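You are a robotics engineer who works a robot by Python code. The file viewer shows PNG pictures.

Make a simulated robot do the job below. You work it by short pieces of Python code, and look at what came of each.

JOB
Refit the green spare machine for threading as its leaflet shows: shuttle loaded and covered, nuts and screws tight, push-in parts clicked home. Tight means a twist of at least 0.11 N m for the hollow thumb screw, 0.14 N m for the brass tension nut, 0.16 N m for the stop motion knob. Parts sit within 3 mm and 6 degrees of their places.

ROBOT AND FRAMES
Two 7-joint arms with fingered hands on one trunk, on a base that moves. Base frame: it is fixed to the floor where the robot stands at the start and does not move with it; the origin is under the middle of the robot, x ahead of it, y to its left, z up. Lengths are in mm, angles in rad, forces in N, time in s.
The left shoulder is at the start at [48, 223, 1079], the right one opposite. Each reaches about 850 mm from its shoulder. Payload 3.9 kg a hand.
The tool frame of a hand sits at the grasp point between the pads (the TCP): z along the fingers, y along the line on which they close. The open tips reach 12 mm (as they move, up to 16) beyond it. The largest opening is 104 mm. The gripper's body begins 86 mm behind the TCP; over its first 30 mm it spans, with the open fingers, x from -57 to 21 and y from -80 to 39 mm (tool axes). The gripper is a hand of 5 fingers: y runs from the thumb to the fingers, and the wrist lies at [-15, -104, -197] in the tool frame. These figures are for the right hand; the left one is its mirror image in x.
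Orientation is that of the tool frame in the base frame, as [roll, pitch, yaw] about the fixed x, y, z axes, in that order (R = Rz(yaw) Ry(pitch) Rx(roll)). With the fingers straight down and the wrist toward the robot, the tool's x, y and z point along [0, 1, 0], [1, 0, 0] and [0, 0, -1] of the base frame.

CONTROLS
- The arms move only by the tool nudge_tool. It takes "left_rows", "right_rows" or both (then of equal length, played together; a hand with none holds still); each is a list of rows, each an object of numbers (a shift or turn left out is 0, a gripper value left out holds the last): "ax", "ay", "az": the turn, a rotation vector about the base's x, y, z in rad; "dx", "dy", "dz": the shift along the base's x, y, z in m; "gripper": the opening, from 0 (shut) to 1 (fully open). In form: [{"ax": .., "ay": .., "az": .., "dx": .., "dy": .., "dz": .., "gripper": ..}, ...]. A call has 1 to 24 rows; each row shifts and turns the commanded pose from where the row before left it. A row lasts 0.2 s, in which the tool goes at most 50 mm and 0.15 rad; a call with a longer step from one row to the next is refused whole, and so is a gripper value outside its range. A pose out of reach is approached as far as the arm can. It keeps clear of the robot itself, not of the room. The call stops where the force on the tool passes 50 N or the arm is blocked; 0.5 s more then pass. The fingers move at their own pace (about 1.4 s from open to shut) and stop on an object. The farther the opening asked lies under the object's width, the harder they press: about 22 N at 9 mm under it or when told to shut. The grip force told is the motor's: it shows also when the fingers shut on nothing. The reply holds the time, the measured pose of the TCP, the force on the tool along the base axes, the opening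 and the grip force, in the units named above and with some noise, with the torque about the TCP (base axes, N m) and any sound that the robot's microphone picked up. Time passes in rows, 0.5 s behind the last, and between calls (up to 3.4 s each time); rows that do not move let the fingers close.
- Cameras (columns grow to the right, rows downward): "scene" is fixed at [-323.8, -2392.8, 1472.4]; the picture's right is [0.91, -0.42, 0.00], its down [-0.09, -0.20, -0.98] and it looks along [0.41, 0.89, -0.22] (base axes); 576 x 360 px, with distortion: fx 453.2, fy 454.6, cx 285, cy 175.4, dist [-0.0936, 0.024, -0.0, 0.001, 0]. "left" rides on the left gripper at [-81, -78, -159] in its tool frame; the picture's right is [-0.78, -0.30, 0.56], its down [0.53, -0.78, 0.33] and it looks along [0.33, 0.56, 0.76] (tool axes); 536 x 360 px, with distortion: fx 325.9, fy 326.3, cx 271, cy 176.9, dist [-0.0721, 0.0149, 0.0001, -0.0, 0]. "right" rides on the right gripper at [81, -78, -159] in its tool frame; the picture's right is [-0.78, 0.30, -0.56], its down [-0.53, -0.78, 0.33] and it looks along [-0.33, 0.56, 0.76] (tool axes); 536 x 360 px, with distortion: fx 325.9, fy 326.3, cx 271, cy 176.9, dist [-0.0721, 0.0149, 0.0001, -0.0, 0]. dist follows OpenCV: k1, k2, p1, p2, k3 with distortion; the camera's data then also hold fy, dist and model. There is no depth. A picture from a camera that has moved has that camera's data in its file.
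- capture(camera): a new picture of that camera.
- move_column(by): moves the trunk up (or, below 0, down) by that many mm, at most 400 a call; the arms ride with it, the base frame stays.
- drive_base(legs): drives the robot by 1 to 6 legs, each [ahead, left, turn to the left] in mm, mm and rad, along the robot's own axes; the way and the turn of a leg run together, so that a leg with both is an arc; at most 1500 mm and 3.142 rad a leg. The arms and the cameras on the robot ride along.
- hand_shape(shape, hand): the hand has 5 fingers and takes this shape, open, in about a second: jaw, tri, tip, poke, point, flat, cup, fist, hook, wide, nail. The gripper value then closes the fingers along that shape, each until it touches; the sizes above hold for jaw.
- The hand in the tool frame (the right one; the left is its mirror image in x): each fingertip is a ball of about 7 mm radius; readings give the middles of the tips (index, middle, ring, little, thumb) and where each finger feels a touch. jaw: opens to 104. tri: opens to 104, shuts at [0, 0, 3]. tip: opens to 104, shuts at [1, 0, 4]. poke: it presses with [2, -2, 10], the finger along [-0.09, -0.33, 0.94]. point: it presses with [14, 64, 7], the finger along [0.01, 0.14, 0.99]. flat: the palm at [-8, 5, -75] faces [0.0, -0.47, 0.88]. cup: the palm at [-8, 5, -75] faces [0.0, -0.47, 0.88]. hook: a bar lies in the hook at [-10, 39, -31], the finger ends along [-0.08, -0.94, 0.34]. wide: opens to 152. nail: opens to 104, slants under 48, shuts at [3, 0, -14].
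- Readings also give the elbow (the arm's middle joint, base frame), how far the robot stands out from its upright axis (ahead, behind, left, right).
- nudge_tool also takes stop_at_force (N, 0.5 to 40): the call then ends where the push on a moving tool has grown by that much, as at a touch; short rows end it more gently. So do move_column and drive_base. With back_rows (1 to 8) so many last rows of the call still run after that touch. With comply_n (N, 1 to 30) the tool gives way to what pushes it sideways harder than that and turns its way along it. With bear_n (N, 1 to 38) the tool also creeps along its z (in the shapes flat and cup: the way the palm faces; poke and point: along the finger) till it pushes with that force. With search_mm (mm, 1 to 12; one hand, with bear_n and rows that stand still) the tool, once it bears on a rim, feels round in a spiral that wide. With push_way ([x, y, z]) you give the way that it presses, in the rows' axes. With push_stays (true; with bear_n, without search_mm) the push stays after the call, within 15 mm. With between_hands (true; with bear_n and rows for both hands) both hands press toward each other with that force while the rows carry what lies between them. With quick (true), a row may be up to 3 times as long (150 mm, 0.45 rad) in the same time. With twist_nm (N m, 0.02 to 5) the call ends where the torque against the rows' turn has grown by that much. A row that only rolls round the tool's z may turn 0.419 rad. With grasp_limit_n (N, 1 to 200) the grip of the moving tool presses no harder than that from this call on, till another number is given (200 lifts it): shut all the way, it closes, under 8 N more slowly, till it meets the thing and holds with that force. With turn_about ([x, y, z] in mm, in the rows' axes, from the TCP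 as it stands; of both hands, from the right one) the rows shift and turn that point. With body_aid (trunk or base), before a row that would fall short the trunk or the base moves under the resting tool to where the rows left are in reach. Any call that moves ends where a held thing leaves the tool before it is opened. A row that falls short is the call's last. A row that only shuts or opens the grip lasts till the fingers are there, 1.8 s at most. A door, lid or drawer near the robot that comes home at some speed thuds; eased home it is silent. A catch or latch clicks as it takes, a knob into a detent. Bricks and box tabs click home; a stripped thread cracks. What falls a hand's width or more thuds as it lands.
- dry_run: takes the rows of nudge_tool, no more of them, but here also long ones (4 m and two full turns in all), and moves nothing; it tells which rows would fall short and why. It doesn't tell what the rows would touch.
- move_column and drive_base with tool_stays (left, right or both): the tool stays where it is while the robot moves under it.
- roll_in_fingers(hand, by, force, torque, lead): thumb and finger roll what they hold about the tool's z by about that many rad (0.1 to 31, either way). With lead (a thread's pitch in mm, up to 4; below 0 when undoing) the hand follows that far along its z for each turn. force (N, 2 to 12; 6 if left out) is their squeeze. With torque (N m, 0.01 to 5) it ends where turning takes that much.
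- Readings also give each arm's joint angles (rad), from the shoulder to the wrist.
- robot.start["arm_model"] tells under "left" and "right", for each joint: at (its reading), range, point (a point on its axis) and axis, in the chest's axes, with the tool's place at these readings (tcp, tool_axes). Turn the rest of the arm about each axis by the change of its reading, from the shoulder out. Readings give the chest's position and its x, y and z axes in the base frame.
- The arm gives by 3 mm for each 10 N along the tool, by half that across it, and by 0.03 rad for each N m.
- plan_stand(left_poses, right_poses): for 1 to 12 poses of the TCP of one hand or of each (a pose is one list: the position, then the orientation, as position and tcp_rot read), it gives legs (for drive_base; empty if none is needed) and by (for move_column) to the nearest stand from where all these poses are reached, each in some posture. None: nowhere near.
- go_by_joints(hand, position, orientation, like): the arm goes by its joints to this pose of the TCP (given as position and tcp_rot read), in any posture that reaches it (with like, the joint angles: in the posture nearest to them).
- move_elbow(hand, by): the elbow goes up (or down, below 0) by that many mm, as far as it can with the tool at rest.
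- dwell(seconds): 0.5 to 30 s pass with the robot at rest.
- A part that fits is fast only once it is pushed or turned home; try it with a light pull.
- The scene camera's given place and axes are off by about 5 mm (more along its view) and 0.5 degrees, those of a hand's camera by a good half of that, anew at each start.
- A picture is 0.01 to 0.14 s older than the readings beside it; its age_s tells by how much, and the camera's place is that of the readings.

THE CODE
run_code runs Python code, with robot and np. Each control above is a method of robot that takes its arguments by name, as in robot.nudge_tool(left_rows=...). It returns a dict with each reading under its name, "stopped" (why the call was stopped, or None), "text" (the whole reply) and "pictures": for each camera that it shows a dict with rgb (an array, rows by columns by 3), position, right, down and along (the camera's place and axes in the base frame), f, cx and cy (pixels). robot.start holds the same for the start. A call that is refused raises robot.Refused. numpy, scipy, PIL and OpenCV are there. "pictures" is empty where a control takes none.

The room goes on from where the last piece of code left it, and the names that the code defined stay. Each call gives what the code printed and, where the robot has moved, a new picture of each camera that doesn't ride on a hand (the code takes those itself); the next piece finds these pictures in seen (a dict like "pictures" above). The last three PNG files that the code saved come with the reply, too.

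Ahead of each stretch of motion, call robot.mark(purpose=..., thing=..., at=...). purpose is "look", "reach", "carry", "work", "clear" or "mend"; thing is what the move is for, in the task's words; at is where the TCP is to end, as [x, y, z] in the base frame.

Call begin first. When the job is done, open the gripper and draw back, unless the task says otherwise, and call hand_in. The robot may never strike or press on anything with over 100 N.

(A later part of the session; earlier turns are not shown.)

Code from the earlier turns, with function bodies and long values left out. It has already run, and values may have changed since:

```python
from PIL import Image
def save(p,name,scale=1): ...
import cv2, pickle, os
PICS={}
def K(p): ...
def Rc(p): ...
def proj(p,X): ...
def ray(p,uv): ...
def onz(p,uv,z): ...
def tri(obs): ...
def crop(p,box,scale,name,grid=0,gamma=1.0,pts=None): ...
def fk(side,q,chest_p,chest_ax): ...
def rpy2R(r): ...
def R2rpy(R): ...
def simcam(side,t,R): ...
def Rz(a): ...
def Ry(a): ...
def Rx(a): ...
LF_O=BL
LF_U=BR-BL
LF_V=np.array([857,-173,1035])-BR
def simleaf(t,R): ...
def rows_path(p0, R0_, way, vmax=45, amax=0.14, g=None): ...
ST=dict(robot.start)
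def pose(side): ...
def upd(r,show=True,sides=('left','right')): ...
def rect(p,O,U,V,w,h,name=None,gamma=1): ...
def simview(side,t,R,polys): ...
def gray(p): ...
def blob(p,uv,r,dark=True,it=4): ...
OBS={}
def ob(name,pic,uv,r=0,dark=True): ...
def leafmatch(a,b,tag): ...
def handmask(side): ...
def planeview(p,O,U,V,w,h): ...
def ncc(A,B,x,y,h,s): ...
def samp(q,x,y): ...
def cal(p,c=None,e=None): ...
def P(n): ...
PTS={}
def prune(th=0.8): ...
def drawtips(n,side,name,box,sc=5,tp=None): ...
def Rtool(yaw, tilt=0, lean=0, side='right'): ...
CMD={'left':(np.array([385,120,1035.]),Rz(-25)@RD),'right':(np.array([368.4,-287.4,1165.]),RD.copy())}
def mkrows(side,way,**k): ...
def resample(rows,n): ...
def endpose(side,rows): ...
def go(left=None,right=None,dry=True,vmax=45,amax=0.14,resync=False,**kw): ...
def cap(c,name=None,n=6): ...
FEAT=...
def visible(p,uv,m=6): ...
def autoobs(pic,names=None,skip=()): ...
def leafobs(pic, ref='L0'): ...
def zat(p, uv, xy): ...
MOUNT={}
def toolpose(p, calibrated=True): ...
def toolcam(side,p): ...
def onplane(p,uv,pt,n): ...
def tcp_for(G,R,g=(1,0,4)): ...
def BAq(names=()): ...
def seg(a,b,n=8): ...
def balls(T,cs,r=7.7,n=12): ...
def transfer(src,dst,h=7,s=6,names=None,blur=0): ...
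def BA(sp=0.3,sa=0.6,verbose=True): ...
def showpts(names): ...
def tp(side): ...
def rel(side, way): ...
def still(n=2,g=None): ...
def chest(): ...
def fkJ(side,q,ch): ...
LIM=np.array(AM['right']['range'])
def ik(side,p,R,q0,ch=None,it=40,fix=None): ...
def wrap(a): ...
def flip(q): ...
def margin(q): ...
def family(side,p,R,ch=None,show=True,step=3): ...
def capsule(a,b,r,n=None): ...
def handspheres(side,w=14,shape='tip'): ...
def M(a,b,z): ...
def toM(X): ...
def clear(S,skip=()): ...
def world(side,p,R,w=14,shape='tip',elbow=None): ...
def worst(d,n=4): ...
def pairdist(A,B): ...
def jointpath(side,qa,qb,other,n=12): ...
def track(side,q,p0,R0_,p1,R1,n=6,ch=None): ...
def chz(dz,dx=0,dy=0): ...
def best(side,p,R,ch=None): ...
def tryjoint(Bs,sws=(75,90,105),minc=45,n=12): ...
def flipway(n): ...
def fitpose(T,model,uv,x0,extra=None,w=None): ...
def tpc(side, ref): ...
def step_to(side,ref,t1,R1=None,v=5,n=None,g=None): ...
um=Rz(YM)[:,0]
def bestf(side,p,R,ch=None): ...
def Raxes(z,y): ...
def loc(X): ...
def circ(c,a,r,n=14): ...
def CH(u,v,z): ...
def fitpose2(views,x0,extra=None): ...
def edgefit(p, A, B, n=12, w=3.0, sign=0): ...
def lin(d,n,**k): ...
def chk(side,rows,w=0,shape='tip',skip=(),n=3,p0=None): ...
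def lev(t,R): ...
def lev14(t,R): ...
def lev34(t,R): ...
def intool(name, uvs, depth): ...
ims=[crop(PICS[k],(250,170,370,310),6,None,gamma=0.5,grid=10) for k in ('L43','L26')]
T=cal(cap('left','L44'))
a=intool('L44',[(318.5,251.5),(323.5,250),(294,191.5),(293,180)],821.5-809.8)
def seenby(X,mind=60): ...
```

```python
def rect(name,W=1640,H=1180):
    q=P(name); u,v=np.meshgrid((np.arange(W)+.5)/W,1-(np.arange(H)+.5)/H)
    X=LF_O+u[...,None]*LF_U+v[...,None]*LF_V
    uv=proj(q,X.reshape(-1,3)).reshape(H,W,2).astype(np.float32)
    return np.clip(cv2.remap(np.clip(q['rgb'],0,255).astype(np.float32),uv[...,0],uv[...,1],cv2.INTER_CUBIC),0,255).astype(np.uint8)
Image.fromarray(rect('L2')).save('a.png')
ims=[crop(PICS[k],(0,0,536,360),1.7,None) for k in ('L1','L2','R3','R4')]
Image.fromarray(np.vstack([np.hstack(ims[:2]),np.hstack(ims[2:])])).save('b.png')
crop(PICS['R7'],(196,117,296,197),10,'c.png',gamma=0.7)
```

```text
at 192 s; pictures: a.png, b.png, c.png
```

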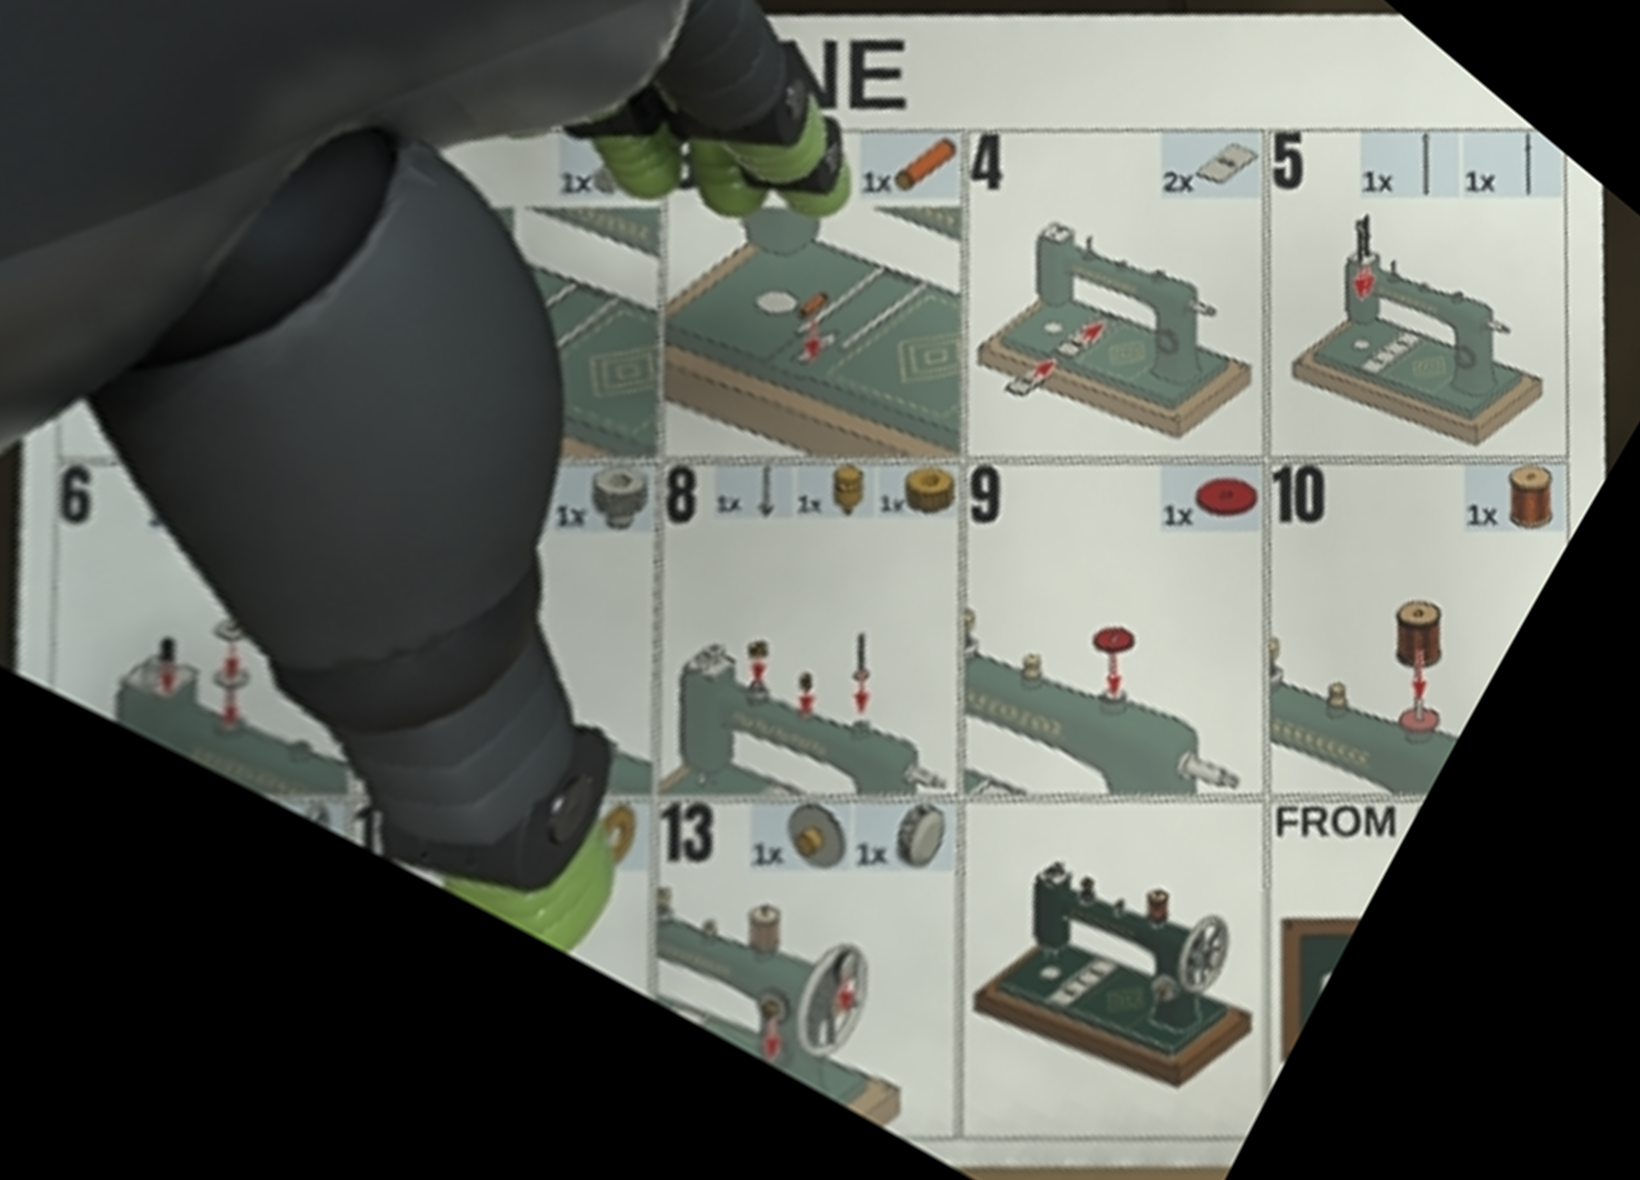

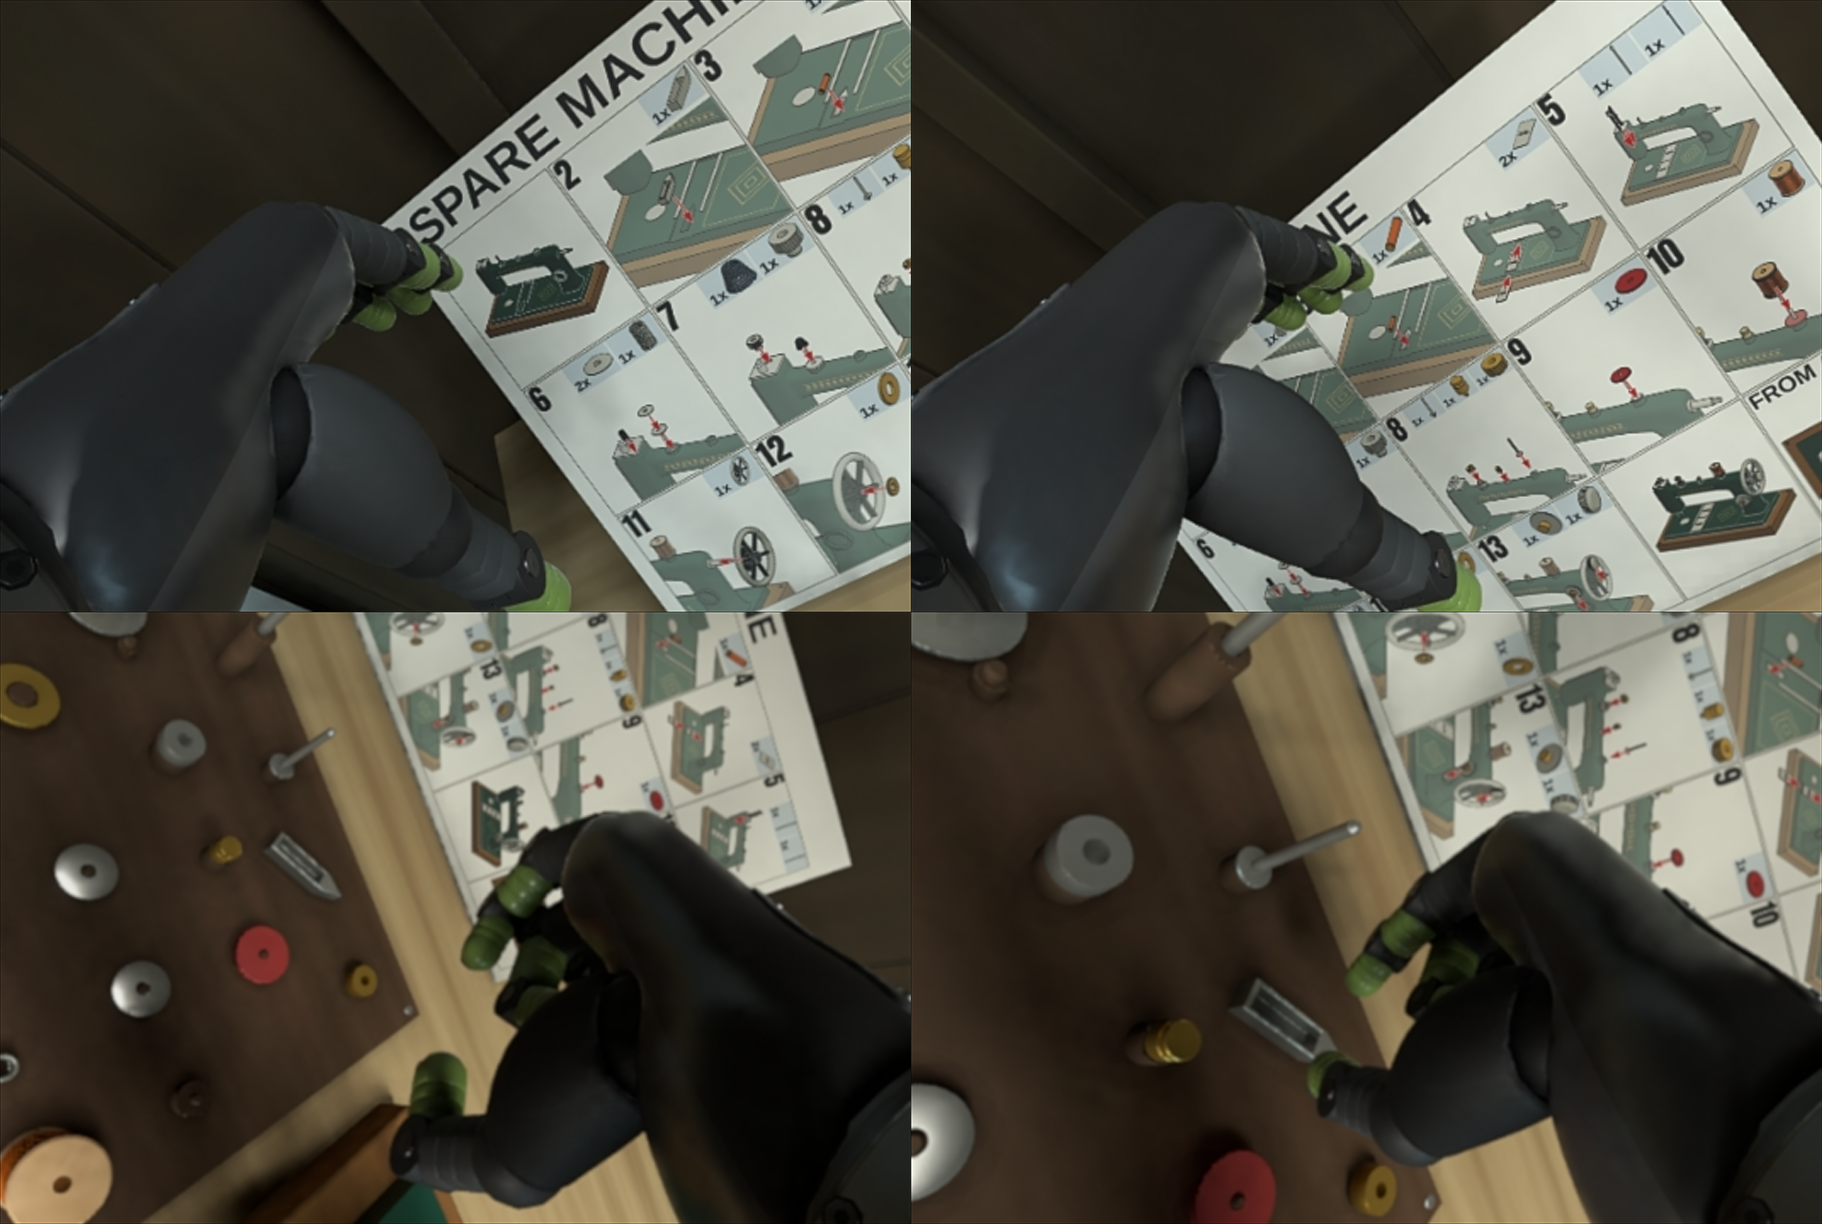

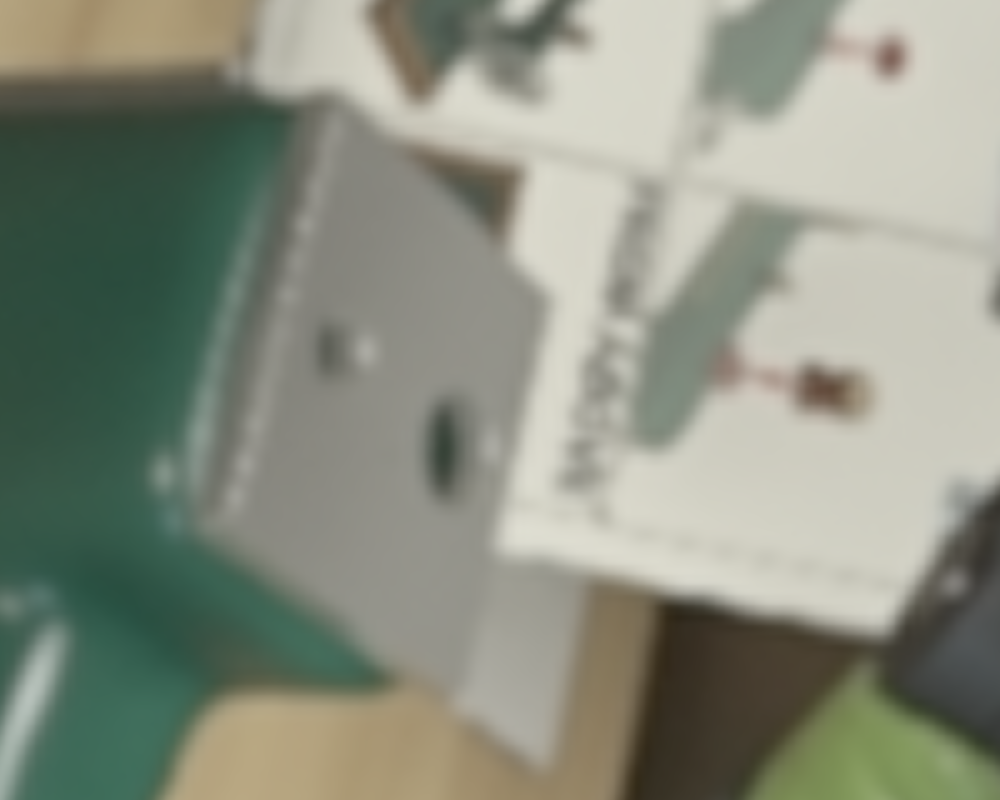

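```python
ims=[crop(PICS['R8'],(360,0,536,90),5,None,gamma=0.7),crop(PICS['R13'],(430,0,536,130),3.46,None,gamma=0.7)]
Image.fromarray(np.hstack([ims[0][:449],ims[1][:449]])).save('a.png')
print(chest())
for dz in(0,100,190):
    print('trunk',dz)
    for name,p,yaws in (('bar pick',(570,91,950),(-60,-30,0,30)),('bar2 pick',(566,160,975),(-60,-30,0,30)),('above head',(465,-294,1215),(-90,-60,-30,0)),('head top',(465,-294,1020),(-90,-60,-30,0)),('disc',(455,-70,780),(-90,-60,-30,0)),('pinboss',(476,-507,1060),(-90,-60,-30))):
        print(' ',name,[(y,)+(lambda b:b if isinstance(b,str) else b[:2],)[0:0]+((lambda b:(b,) if isinstance(b,str) else b[:2])(best('left',p,Rtool(y,0,0,'left'),chz(dz)))) for y in yaws])
```

```text
(array([   7.1, -291.3, 1084.6]), array([[ 0.99, -0.  , -0.13],
       [ 0.  ,  1.  ,  0.  ],
       [ 0.13, -0.  ,  0.99]]))
trunk 0
  bar pick [(-60, 90, 0.7), (-30, 90, 0.85), (0, 90, 0.87), (30, 90, 0.61)]
  bar2 pick [(-60, 90, 0.55), (-30, 75, 0.72), (0, 75, 0.74), (30, 90, 0.67)]
  above head [(-90, 90, 0.46), (-60, 90, 0.57), (-30, 105, 0.52), (0, 105, 0.27)]
  head top [(-90, 90, 0.79), (-60, 90, 0.72), (-30, 90, 0.61), (0, 105, 0.47)]
  disc [(-90, 90, 0.82), (-60, 60, 0.6), (-30, 60, 0.41), (0, 60, 0.31)]
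  pinboss [(-90, 75, 0.18), (-60, 75, 0.23), (-30, 75, 0.15)]
trunk 100
  bar pick [(-60, 90, 0.77), (-30, 90, 1.05), (0, 75, 0.85), (30, 90, 0.72)]
  bar2 pick [(-60, 90, 0.69), (-30, 90, 0.99), (0, 90, 0.98), (30, 90, 0.79)]
  above head [(-90, 90, 0.66), (-60, 90, 0.73), (-30, 105, 0.65), (0, 105, 0.38)]
  head top [(-90, 90, 0.84), (-60, 75, 0.63), (-30, 75, 0.52), (0, 105, 0.54)]
  disc [(-90, 90, 0.98), (-60, 60, 0.75), (-30, 60, 0.57), (0, 60, 0.48)]
  pinboss [(-90, 75, 0.25), (-60, 75, 0.28), (-30, 75, 0.2)]
trunk 190
  bar pick [(-60, 75, 0.81), (-30, 90, 1.12), (0, 75, 0.92), (30, 90, 0.84)]
  bar2 pick [(-60, 90, 0.74), (-30, 90, 1.05), (0, 75, 1.02), (30, 90, 0.91)]
  above head [(-90, 90, 0.78), (-60, 90, 0.72), (-30, 90, 0.61), (0, 105, 0.47)]
  head top [(-90, 75, 0.85), (-60, 60, 0.64), (-30, 60, 0.51), (0, 105, 0.55)]
  disc [(-90, 75, 0.95), (-60, 60, 0.98), (-30, 60, 0.8), (0, 60, 0.71)]
  pinboss [(-90, 75, 0.27), (-60, 75, 0.31), (-30, 75, 0.23)]
at 192 s; pictures: a.png
```

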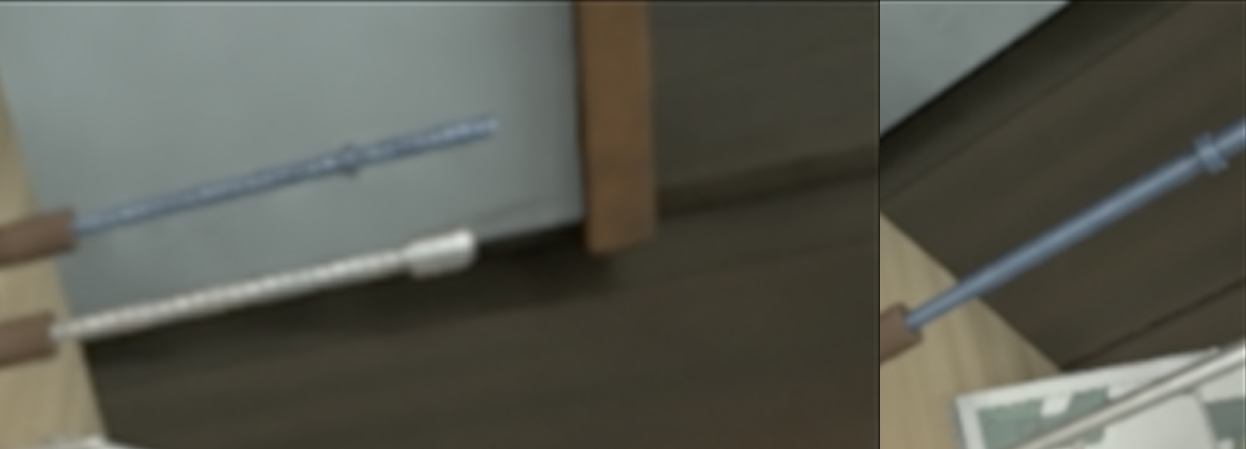

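```python
print(LIM)
TG={'head':(465,-294,1010),'headup':(465,-294,1040),'stud':(468,-364,1022),'studlo':(468,-364,990),'oil':(472,-440,992),'pin':(476,-507,995),'pinup':(476,-507,1050)}
def camat(side,p,R):
    q=dict(PICS['R38'] if side=='right' else PICS['L44']); t,Rm=MOUNT[side]; q['position']=p+R@t; q['right'],q['down'],q['along']=Rm@R.T; q['name']=None; return q
# mask of the right hand in its own picture
HMR=np.zeros((360,536),np.uint8); cv2.fillPoly(HMR,[np.array([(350,108),(400,112),(450,155),(536,215),(536,360),(350,360),(335,325),(280,320),(225,285),(228,245),(248,200),(285,160),(320,130)])],1)
q0=np.array(ST['right_joint angles']); res=[]
ch=chz(170)
for yaw in range(40,131,15):
  for tilt in (0,15,30,45,60):
    for lean in (-20,0,20,40):
      R=Rtool(yaw,tilt,lean,'right')
      for cx in (260,320,380,440):
        for cy in (-620,-680):
          for cz in (1050,1090):
            p=np.array([cx,cy,cz])-R@MOUNT['right'][0]; q=camat('right',p,R); X=np.array(list(TG.values()),float)
            if ((X-q['position'])@q['along']).min()<80: continue
            uv=proj(q,X)
            if uv[:,0].min()<25 or uv[:,0].max()>510 or uv[:,1].min()<20 or uv[:,1].max()>340: continue
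            if HMR[uv[:,1].astype(int),uv[:,0].astype(int)].any(): continue
            S=world('right',p,R,20,'tip'); c=min(clear(S).values())
            if c<20: continue
            qq,e,_=ik('right',p,R,q0,ch,60)
            if e>1: continue
            res.append((round(np.linalg.norm(X[0]-q['position'])),yaw,tilt,lean,(cx,cy,cz),p.round(0).tolist(),round(margin(qq),2),round(c),qq.round(2).tolist()))
res=[r for r in res if r[6]>0.15]; res.sort(key=lambda r:r[0]); print(len(res))
for r in res[:14]: print(r)
```

```text
[[-1.15  2.97]
 [-0.4   2.57]
 [-2.57  2.57]
 [ 0.03  2.51]
 [-2.86  2.86]
 [-2.01  2.01]
 [-3.    3.  ]]
122
(329, 85, 15, 40, (440, -620, 1050), [551.0, -467.0, 1002.0], 0.66, 24, [0.79, 0.62, -0.4, 1.26, -1.11, 1.35, 1.54])
(329, 85, 30, 40, (440, -620, 1050), [560.0, -468.0, 1028.0], 0.72, 46, [0.77, 0.63, -0.35, 1.36, -1.12, 1.29, 1.37])
(329, 85, 45, 40, (440, -620, 1050), [562.0, -468.0, 1056.0], 0.77, 50, [0.72, 0.65, -0.28, 1.48, -1.14, 1.24, 1.2])
(329, 85, 60, 40, (440, -620, 1050), [557.0, -467.0, 1084.0], 0.82, 48, [0.66, 0.66, -0.21, 1.59, -1.14, 1.18, 1.01])
(329, 100, 45, 20, (440, -620, 1050), [560.0, -469.0, 1020.0], 0.77, 48, [0.76, 0.69, -0.4, 1.52, -1.32, 1.24, 1.23])
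(329, 100, 60, 20, (440, -620, 1050), [563.0, -469.0, 1059.0], 0.86, 50, [0.68, 0.69, -0.29, 1.63, -1.3, 1.15, 1.06])
(329, 100, 60, 40, (440, -620, 1050), [513.0, -442.0, 1084.0], 0.62, 48, [0.7, 0.65, -0.27, 1.56, -1.02, 1.39, 0.93])
(329, 115, 60, 0, (440, -620, 1050), [569.0, -474.0, 1040.0], 0.83, 52, [0.7, 0.72, -0.35, 1.69, -1.46, 1.11, 1.08])
(329, 115, 60, 40, (440, -620, 1050), [465.0, -430.0, 1084.0], 0.41, 48, [0.74, 0.64, -0.33, 1.54, -0.91, 1.59, 0.88])
(337, 70, 0, 40, (440, -620, 1090), [572.0, -495.0, 1018.0], 0.82, 41, [0.78, 0.67, -0.37, 1.3, -1.14, 1.19, 1.9])
(337, 85, 0, 40, (440, -620, 1090), [535.0, -466.0, 1018.0], 0.61, 29, [0.84, 0.64, -0.44, 1.25, -1.07, 1.4, 1.81])
(337, 85, 15, 40, (440, -620, 1090), [551.0, -467.0, 1042.0], 0.67, 55, [0.84, 0.65, -0.4, 1.33, -1.09, 1.34, 1.64])
(337, 85, 30, 40, (440, -620, 1090), [560.0, -468.0, 1068.0], 0.73, 81, [0.82, 0.67, -0.36, 1.42, -1.11, 1.28, 1.46])
(337, 100, 30, 20, (440, -620, 1090), [547.0, -471.0, 1024.0], 0.63, 52, [0.88, 0.69, -0.47, 1.46, -1.31, 1.38, 1.48])
at 192 s; pictures: none, as the robot has not moved
```

```python
res=[]
for yaw in range(55,131,10):
  for tilt in (0,15,30,45,60):
    for lean in (-30,-15,0,15,30):
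      R=Rtool(yaw,tilt,lean,'right')
      for cx in (260,300,340,380):
        for cy in (-540,-580,-620,-680):
          for cz in (1050,1090):
            p=np.array([cx,cy,cz])-R@MOUNT['right'][0]
            if p[0]>425: continue
            q=camat('right',p,R); X=np.array(list(TG.values()),float)
            if ((X-q['position'])@q['along']).min()<60: continue
            uv=proj(q,X); ok=[(25<u<510 and 20<v<340 and not HMR[int(v),int(u)]) for u,v in uv]
            if not all(ok[:4]): continue
            S=world('right',p,R,20,'tip'); c=min(clear(S).values())
            if c<20: continue
            qq,e,_=ik('right',p,R,q0,ch,60)
            if e>1: continue
            res.append((sum(ok),round(np.linalg.norm(X[0]-q['position'])),yaw,tilt,lean,(cx,cy,cz),p.round(0).tolist(),round(margin(qq),2),round(c),uv[[0,2]].round(0).tolist()))
res=[r for r in res if r[7]>0.15]; print(len(res))
for n in(7,5,4):
    rr=sorted([r for r in res if r[0]>=n],key=lambda r:r[1]); print(n,len(rr))
    for r in rr[:7]: print(r)
```

```text
179
7 28
(7, 354, 75, 45, 30, (260, -580, 1050), [421.0, -471.0, 1037.0], 0.26, 44, [[239.0, 124.0], [251.0, 171.0]])
(7, 354, 75, 60, 30, (260, -580, 1050), [420.0, -470.0, 1071.0], 0.17, 76, [[208.0, 114.0], [209.0, 163.0]])
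(7, 361, 85, 45, 15, (260, -580, 1090), [421.0, -477.0, 1053.0], 0.19, 60, [[257.0, 115.0], [258.0, 161.0]])
(7, 374, 105, 60, 15, (300, -620, 1090), [421.0, -467.0, 1093.0], 0.32, 98, [[204.0, 158.0], [196.0, 193.0]])
(7, 387, 85, 60, 30, (260, -620, 1050), [399.0, -484.0, 1071.0], 0.25, 83, [[207.0, 152.0], [208.0, 193.0]])
(7, 387, 95, 60, 15, (260, -620, 1050), [406.0, -490.0, 1053.0], 0.22, 68, [[246.0, 139.0], [244.0, 179.0]])
(7, 393, 75, 60, 30, (260, -620, 1090), [420.0, -510.0, 1111.0], 0.19, 114, [[178.0, 89.0], [175.0, 130.0]])
5 101
(np.int64(5), 307, 105, 60, 15, (300, -540, 1090), [421.0, -387.0, 1093.0], 0.23, 73, [[180.0, 193.0], [163.0, 248.0]])
(np.int64(5), 315, 105, 60, 30, (340, -580, 1050), [424.0, -405.0, 1071.0], 0.48, 61, [[190.0, 217.0], [190.0, 260.0]])
(np.int64(5), 322, 105, 60, 30, (340, -580, 1090), [424.0, -405.0, 1111.0], 0.45, 91, [[147.0, 212.0], [135.0, 254.0]])
(np.int64(5), 330, 75, 45, 30, (260, -540, 1090), [421.0, -431.0, 1077.0], 0.16, 77, [[198.0, 153.0], [204.0, 208.0]])
(np.int64(5), 333, 95, 60, 30, (300, -580, 1050), [413.0, -422.0, 1071.0], 0.33, 75, [[195.0, 197.0], [195.0, 243.0]])
(np.int64(5), 340, 95, 45, 30, (300, -580, 1090), [414.0, -422.0, 1077.0], 0.38, 80, [[206.0, 209.0], [207.0, 255.0]])
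(np.int64(5), 340, 95, 60, 30, (300, -580, 1090), [413.0, -422.0, 1111.0], 0.29, 105, [[155.0, 192.0], [145.0, 238.0]])
4 179
(np.int64(4), 279, 105, 60, 30, (340, -540, 1050), [424.0, -365.0, 1071.0], 0.45, 43, [[182.0, 236.0], [179.0, 292.0]])
(np.int64(4), 299, 95, 60, 30, (300, -540, 1050), [413.0, -382.0, 1071.0], 0.29, 56, [[188.0, 218.0], [186.0, 278.0]])
(np.int64(4), 307, 95, 45, 30, (300, -540, 1090), [414.0, -382.0, 1077.0], 0.34, 60, [[199.0, 232.0], [199.0, 290.0]])
(np.int64(4), 307, 95, 60, 30, (300, -540, 1090), [413.0, -382.0, 1111.0], 0.25, 87, [[142.0, 213.0], [128.0, 272.0]])
(np.int64(5), 307, 105, 60, 15, (300, -540, 1090), [421.0, -387.0, 1093.0], 0.23, 73, [[180.0, 193.0], [163.0, 248.0]])
(np.int64(4), 307, 105, 60, 30, (300, -540, 1090), [384.0, -365.0, 1111.0], 0.27, 99, [[131.0, 273.0], [113.0, 338.0]])
(np.int64(4), 307, 115, 60, 15, (300, -540, 1090), [392.0, -368.0, 1093.0], 0.24, 82, [[166.0, 250.0], [145.0, 309.0]])
at 192 s; pictures: none, as the robot has not moved
```

```python
Ro=Rtool(95,45,15,'right'); po=np.array([400,-500,1050.])
q=camat('right',po,Ro); print(proj(q,np.array(list(TG.values()),float)).round(0).tolist(), margin(ik('right',po,Ro,q0,chz(170),60)[0]))
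p,R=CMD['left']; Rb=Rtool(-35,0,0,'left')
wl=[(p-um*6+[0,0,10],R,None,12),(np.array([385,-320,850.]),Rtool(-87,25,0,'left'),0.25),(np.array([378,-230,865.]),Rtool(-85,10,0,'left'),0.25),(np.array([410,-110,870.]),Rtool(-62,0,0,'left'),0.25),(np.array([480,0,850.]),Rb,0.25)]
rl=mkrows('left',wl); rr=mkrows('right',[(po-[0,0,170],Ro,None,16)])
rr=still(len(rl)-len(rr))+rr
ok=chk('left',rl,w=26)&chk('right',rr,w=20)
if ok:
    robot.mark(purpose='reach',thing='needle bar',at=[570,91,946])
    r=go(left=rl,right=rr)
    cap('left','L45')
    r=upd(robot.move_column(by=170)); CMD['left']=pose('left'); CMD['right']=pose('right'); print(r['text'][-420:])
    crop(cap('left','L46'),(0,0,536,360),2,'a.png',grid=40); crop(cap('right','R39'),(0,0,536,360),2,'b.png',grid=40)
```

```text
[[267.0, 148.0], [292.0, 148.0], [268.0, 185.0], [239.0, 185.0], [223.0, 241.0], [204.0, 311.0], [276.0, 318.0]] 0.27444659493307055
16 rows; least clearance [('bed', (9, 1)), ('head', (10, 8)), ('arm', (24, 7)), ('wood', (25, 1)), ('spool', (43, 10))]
every row is in reach
16 rows; least clearance [('pillar', (35, 16)), ('arm', (42, 16)), ('bed', (53, 11)), ('wood', (68, 1)), ('shaft', (71, 11))]
every row is in reach
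t 196.7 stopped: None
  left [481.7, 1.5, 847.8] [-3.141, -0.002, 0.961] F [0.0, -0.2, -0.6] T [-0.01, -0.02, -0.01] w 22.7 gf 0.0
  right [401.4, -501.0, 879.7] [2.88, 0.78, -3.055] F [-0.5, 0.3, 0.7] T [0.0, 0.01, 0.02] w 20.6 gf 0.0
   tips [0.4, 19.0, 3.4] [-0.7, -21.5, 3.7] elbow [152.3, 241.2, 1037.3] q [1.264, 1.281, -1.168, 1.96, 1.415, -0.955, 0.056] err [ 1.7  1.5 -2.2]
   tips [-0.2, 16.7, 4.4] [-0.1, -18.2, 3.0] elbow [62.1, -759.8, 860.7] q [0.113, 0.834, 0.182, 2.238, -1.436, 1.206, 1.587] err [ 1.4 -1.  -0.3]
t 199.3 stopped: None
  left [482.3, 0.1, 1017.6] [3.138, -0.003, 0.96] F [0.3, -0.3, 0.1] T [-0.01, -0.02, 0.0] w 22.7 gf 0.1
  right [398.9, -501.4, 1049.2] [2.878, 0.79, -3.056] F [0.3, 0.0, 0.3] T [-0.01, -0.01, 0.03] w 20.6 gf 0.1
5, -7.1, -56.4], [-37.0, -7.0, -62.4], [-0.1, -18.2, 3.0]]
right_joint angles: [0.122, 1.084, -0.117, 2.121, -1.285, 0.916, 1.475]
right_elbow: [45.8, -802.8, 1104.8]
trunk travel left (down, up): [-371.0, 21.0]
robot x, y, heading: [1.2, -285.7, -0.007]
stands out: [535.0, 319.0, 585.0, 591.0]
chest position: [-29.6, -290.2, 1256.0]
chest axes: [[1.0, -0.0031, -0.0026], [0.0031, 1.0, -0.0001], [0.0026, 0.0001, 1.0]]
at 199 s; pictures: scene, a.png, b.png
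```

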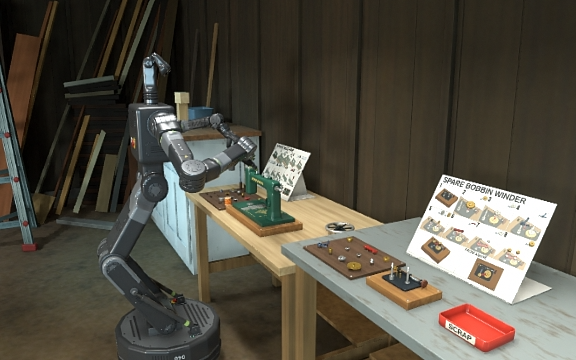

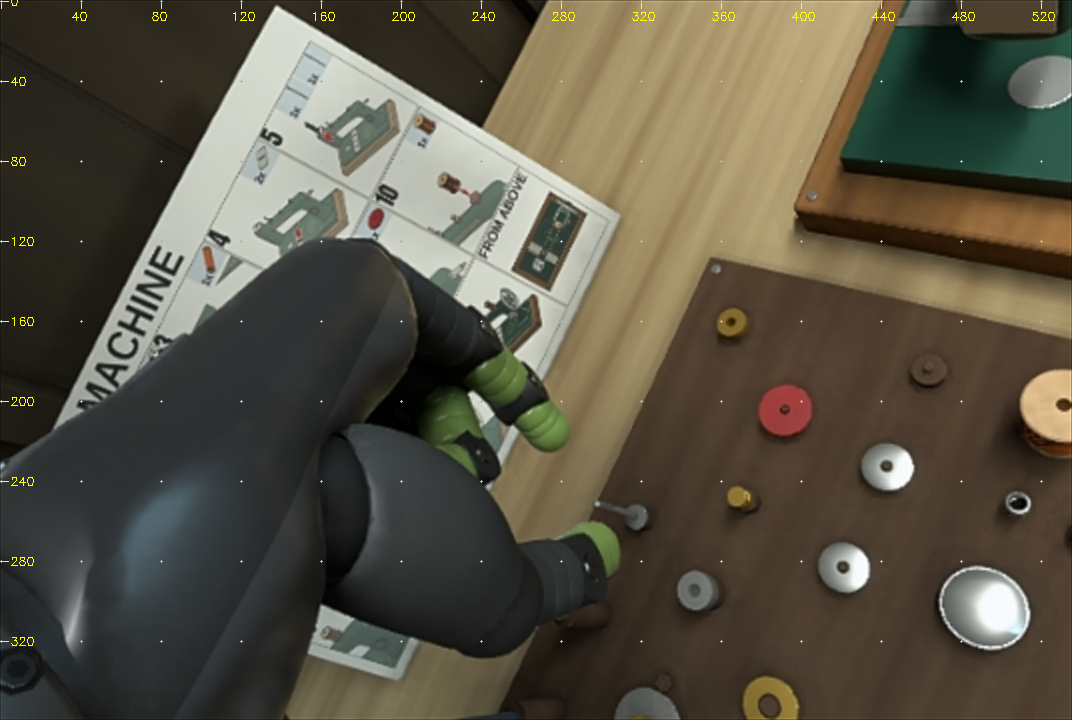

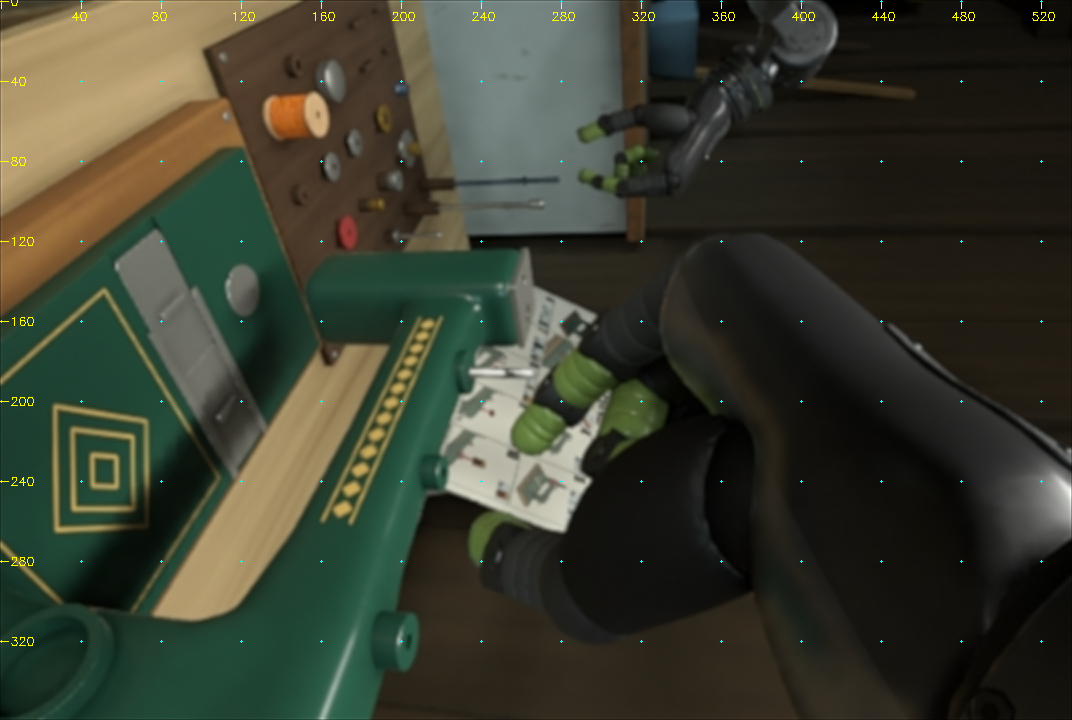

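```python
print(FEAT)
crop(PICS['L45'],(0,0,536,360),2,'a.png',grid=40)
T=P('L46'); X=[PTS[n] for n in('rivFR','nut','disc1','disc2','spool','pintop')]
crop(T,(290,120,536,360),4.3,'b.png',grid=20,gamma=0.7,pts=proj(T,X))
T=P('R39'); X=[PTS[n] for n in('studtop','holeP','holeN','bar1top','pintop','headFR','headFL')]
crop(T,(180,70,300,210),7,'c.png',grid=10,gamma=0.7,pts=proj(T,X))
```

```text
{'rivFR': (2.8, False), 'rivFL': (2.8, False), 'rivNR': (2.8, False), 'nut': (2.6, True), 'felt': (3.0, True), 'disc1': (3.0, True), 'disc2': (3.0, True), 'tscrew': (3.2, True), 'spool': (3.2, True), 'pintop': (2.2, False)}
at 199 s; pictures: a.png, b.png, c.png
```

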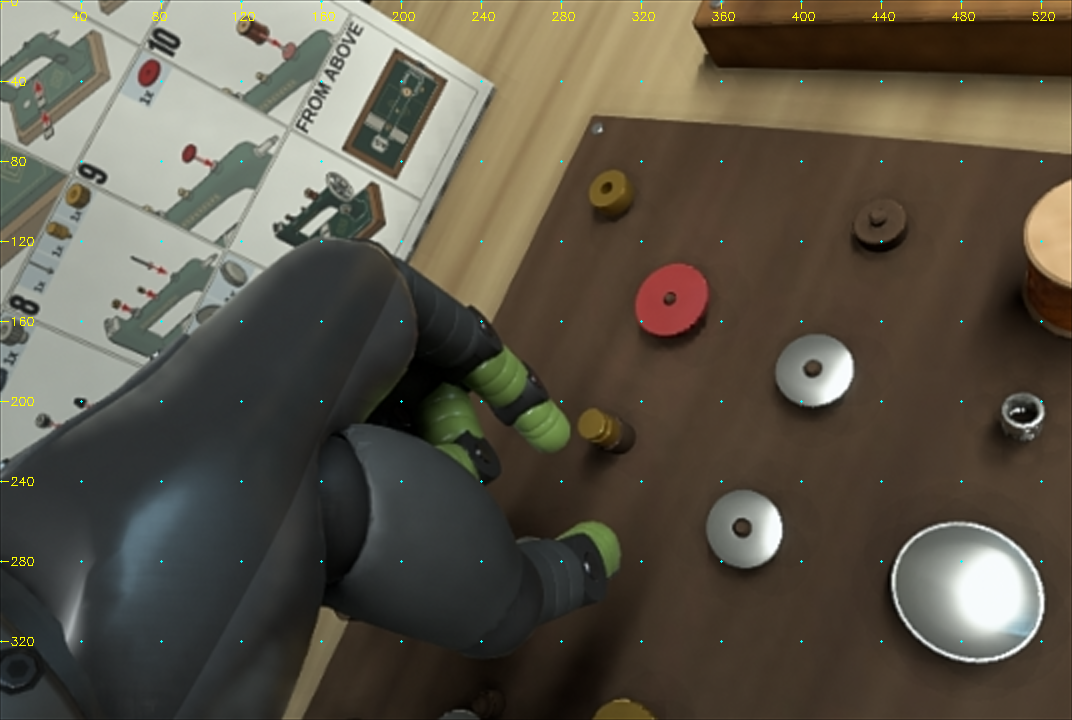

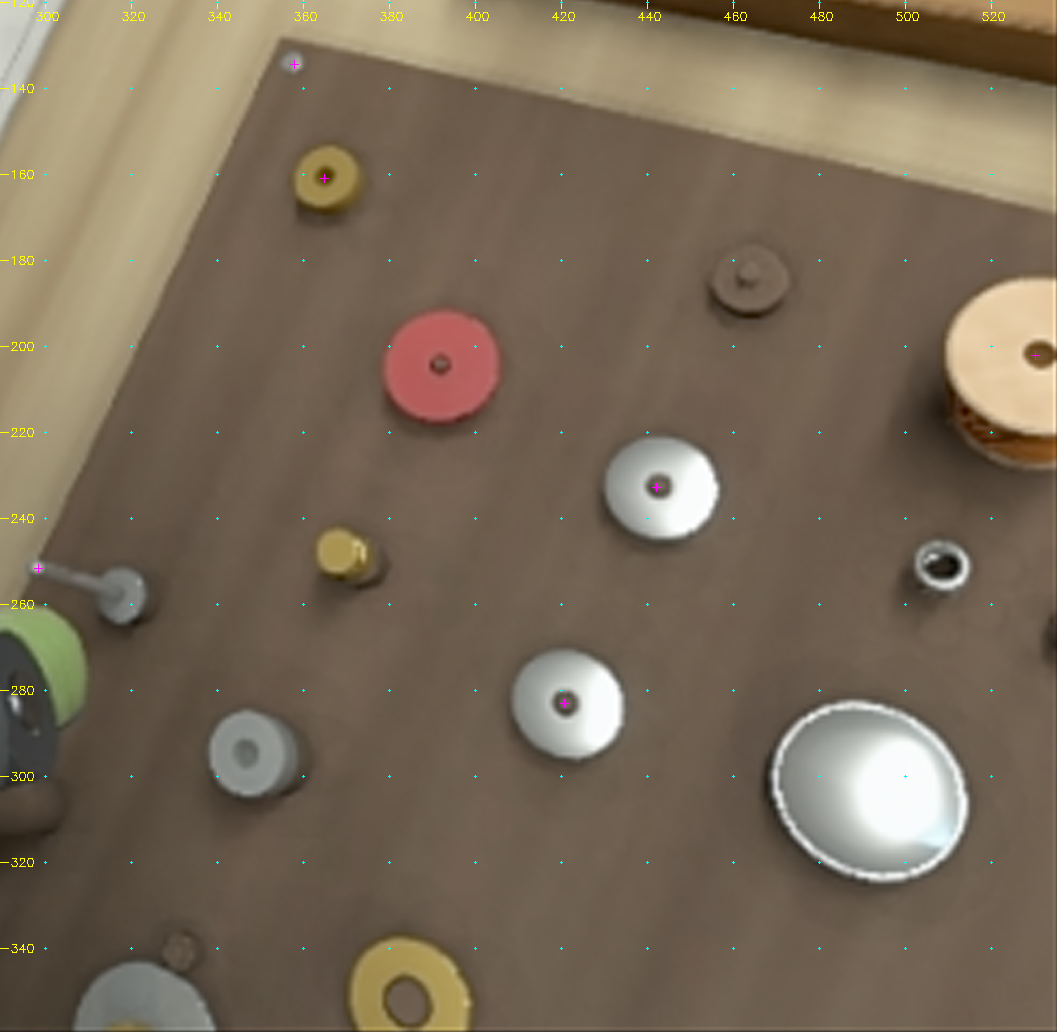

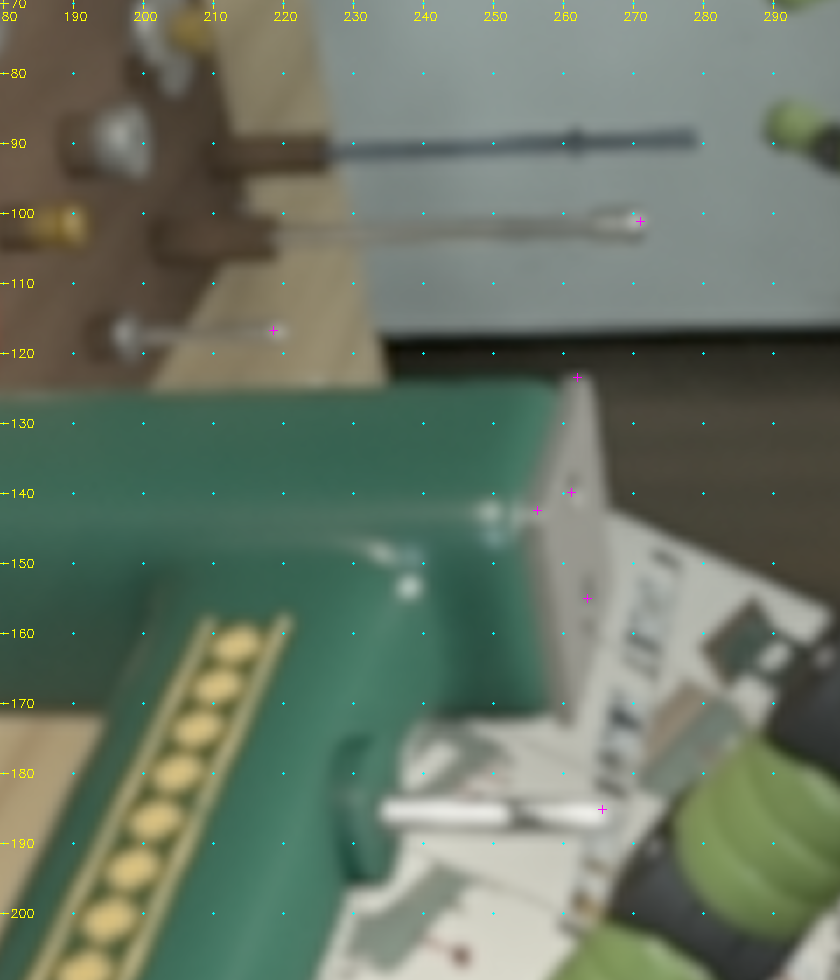

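```python
autoobs('L45'); autoobs('L46')
ob('felt','L45',(334.5,149),3); ob('felt','L46',(391.8,204.2),2.5)
ob('tscrew','L46',(346.6,294.5),3.2)
ob('oil','L45',(296.8,212.2)); ob('oil','L46',(367.8,247.8))
ob('spring','L45',(511,204.5)); ob('spring','L46',(508.5,250.3))
ob('wrivRL','L45',(358,2)); OBS.pop('wrivRL')
ob('bar1top','R39',(271.5,101.5)); ob('pintop','R39',(219.5,117)); ob('bar2top','R39',(278.8,89.4)); ob('bar2top','R8',(459,24.8))
ob('studtop','R39',(265.8,185.9)); ob('holeN','R39',(261.6,139.5)); ob('holeP','R39',(263.6,155.5))
T=P('R39'); crop(T,(90,20,240,130),7,'a.png',grid=10,gamma=0.7); crop(T,(170,215,240,345),7,'b.png',grid=10,gamma=0.7)
import time; t0=time.time(); BA(verbose=False); print(time.time()-t0)
showpts(['bar1top','bar2top','felt','oil','spring','nut','disc1','disc2','pintop','studtop','holeN','holeP'])
```

```text
L45 {'rivFR': [1.0, -0.6], 'nut': [1.0, -1.5], 'felt': [1.7, -2.3], 'disc1': [1.4, -2.3], 'disc2': [1.5, -2.7]}
L46 {'rivFR': [0.0, -0.4], 'nut': [0.2, -0.6], 'felt': [0.6, -0.6], 'disc1': [0.5, -0.3], 'disc2': [0.2, 0.1], 'tscrew': [-0.4, -0.3], 'pintop': [-0.3, -0.4]}
left [-2.   -2.16  4.1  -2.36 -4.16  3.37] sd [0.44 0.41 0.48 1.   0.89 0.73]
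right [ 3.39 -0.35  2.67  4.33  0.85 -1.43] sd [0.42 0.31 0.45 0.64 0.68 0.63]
L45 7 rms 0.23 [-0.7   0.97 -0.43 -0.3  -0.43  0.17]
L46 9 rms 0.26 [ 0.06  0.07  0.31 -0.16 -0.1  -0.2 ]
R39 6 rms 0.22 [-0.14 -0.11 -0.01  0.25 -0.55 -0.08]
32.18986797332764
bar1top [569.98  91.04 949.92] {'L0': [-0.0, -0.0], 'S1': [0.0, -0.1], 'R39': [-0.0, -0.1]}
bar2top [567.56 160.02 958.76] {'R39': [-0.0, 0.0], 'R8': [0.0, -0.0]}
felt [521.24 -76.7  780.97] {'L0': [-0.1, -0.1], 'R0': [-0.1, 0.1], 'L3': [0.1, 0.1], 'S1': [0.2, 0.1], 'R3': [0.0, -0.1], 'R4b': [-0.2, 0.1], 'R7': [0.0, -0.0], 'L7': [-0.2, 0.2], 'L45': [-0.0, -0.3], 'L46': [-0.1, -0.1]}
oil [521.21 -17.66 787.78] {'L45': [-0.1, 0.2], 'L46': [0.2, -0.4]}
spring [393.25 -79.24 788.29] {'L45': [0.2, 0.0], 'L46': [-0.5, -0.0]}
nut [ 579.07 -118.15  783.02] {'L0': [0.2, -0.0], 'R0': [-0.1, 0.0], 'L3': [0.0, 0.1], 'S1': [0.3, -0.1], 'R3': [-0.0, 0.1], 'R2': [-0.1, -0.0], 'R4b': [0.2, -0.1], 'R7': [-0.1, 0.1], 'L7': [0.1, -0.2], 'L45': [-0.0, 0.1], 'L46': [0.0, 0.3]}
disc1 [455.47 -70.43 781.68] {'L0': [0.0, -0.1], 'R0': [-0.1, 0.1], 'L3': [0.2, -0.1], 'S1': [0.3, -0.4], 'R3': [0.0, 0.1], 'L6': [0.4, -0.2], 'R2': [-0.3, 0.1], 'R7': [-0.1, 0.1], 'L7': [-0.1, -0.1], 'L13': [-0.0, 0.1], 'L45': [-0.2, 0.2], 'L46': [-0.2, -0.0]}
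disc2 [452.69 -10.55 781.47] {'L0': [0.1, -0.2], 'L3': [0.0, -0.2], 'R3': [-0.2, 0.1], 'L6': [0.0, -0.1], 'L7': [-0.0, -0.0], 'L45': [-0.2, 0.4], 'L46': [0.0, -0.3]}
pintop [575.3   24.48 836.6 ] {'L0': [0.1, -0.0], 'R0': [0.0, -0.1], 'L3': [-0.1, 0.1], 'R3': [-0.0, 0.1], 'R4': [0.1, -0.1], 'R4b': [0.1, 0.0], 'L46': [0.3, 0.1], 'R39': [-0.6, -0.1]}
studtop [ 468.38 -364.96 1022.11] {'R0': [0.3, 0.0], 'S1': [0.3, -0.1], 'R2': [-0.1, -0.1], 'R21': [-0.1, 0.0], 'R39': [-0.1, -0.2]}
holeN [ 453.64 -294.48 1007.08] {'R0': [-0.1, 0.2], 'R7': [0.0, -0.1], 'R39': [0.1, 0.3]}
holeP [ 476.49 -293.49 1006.86] {'R0': [-0.3, -0.0], 'R7': [0.0, 0.3], 'R39': [0.1, -0.1]}
at 199 s; pictures: a.png, b.png
```

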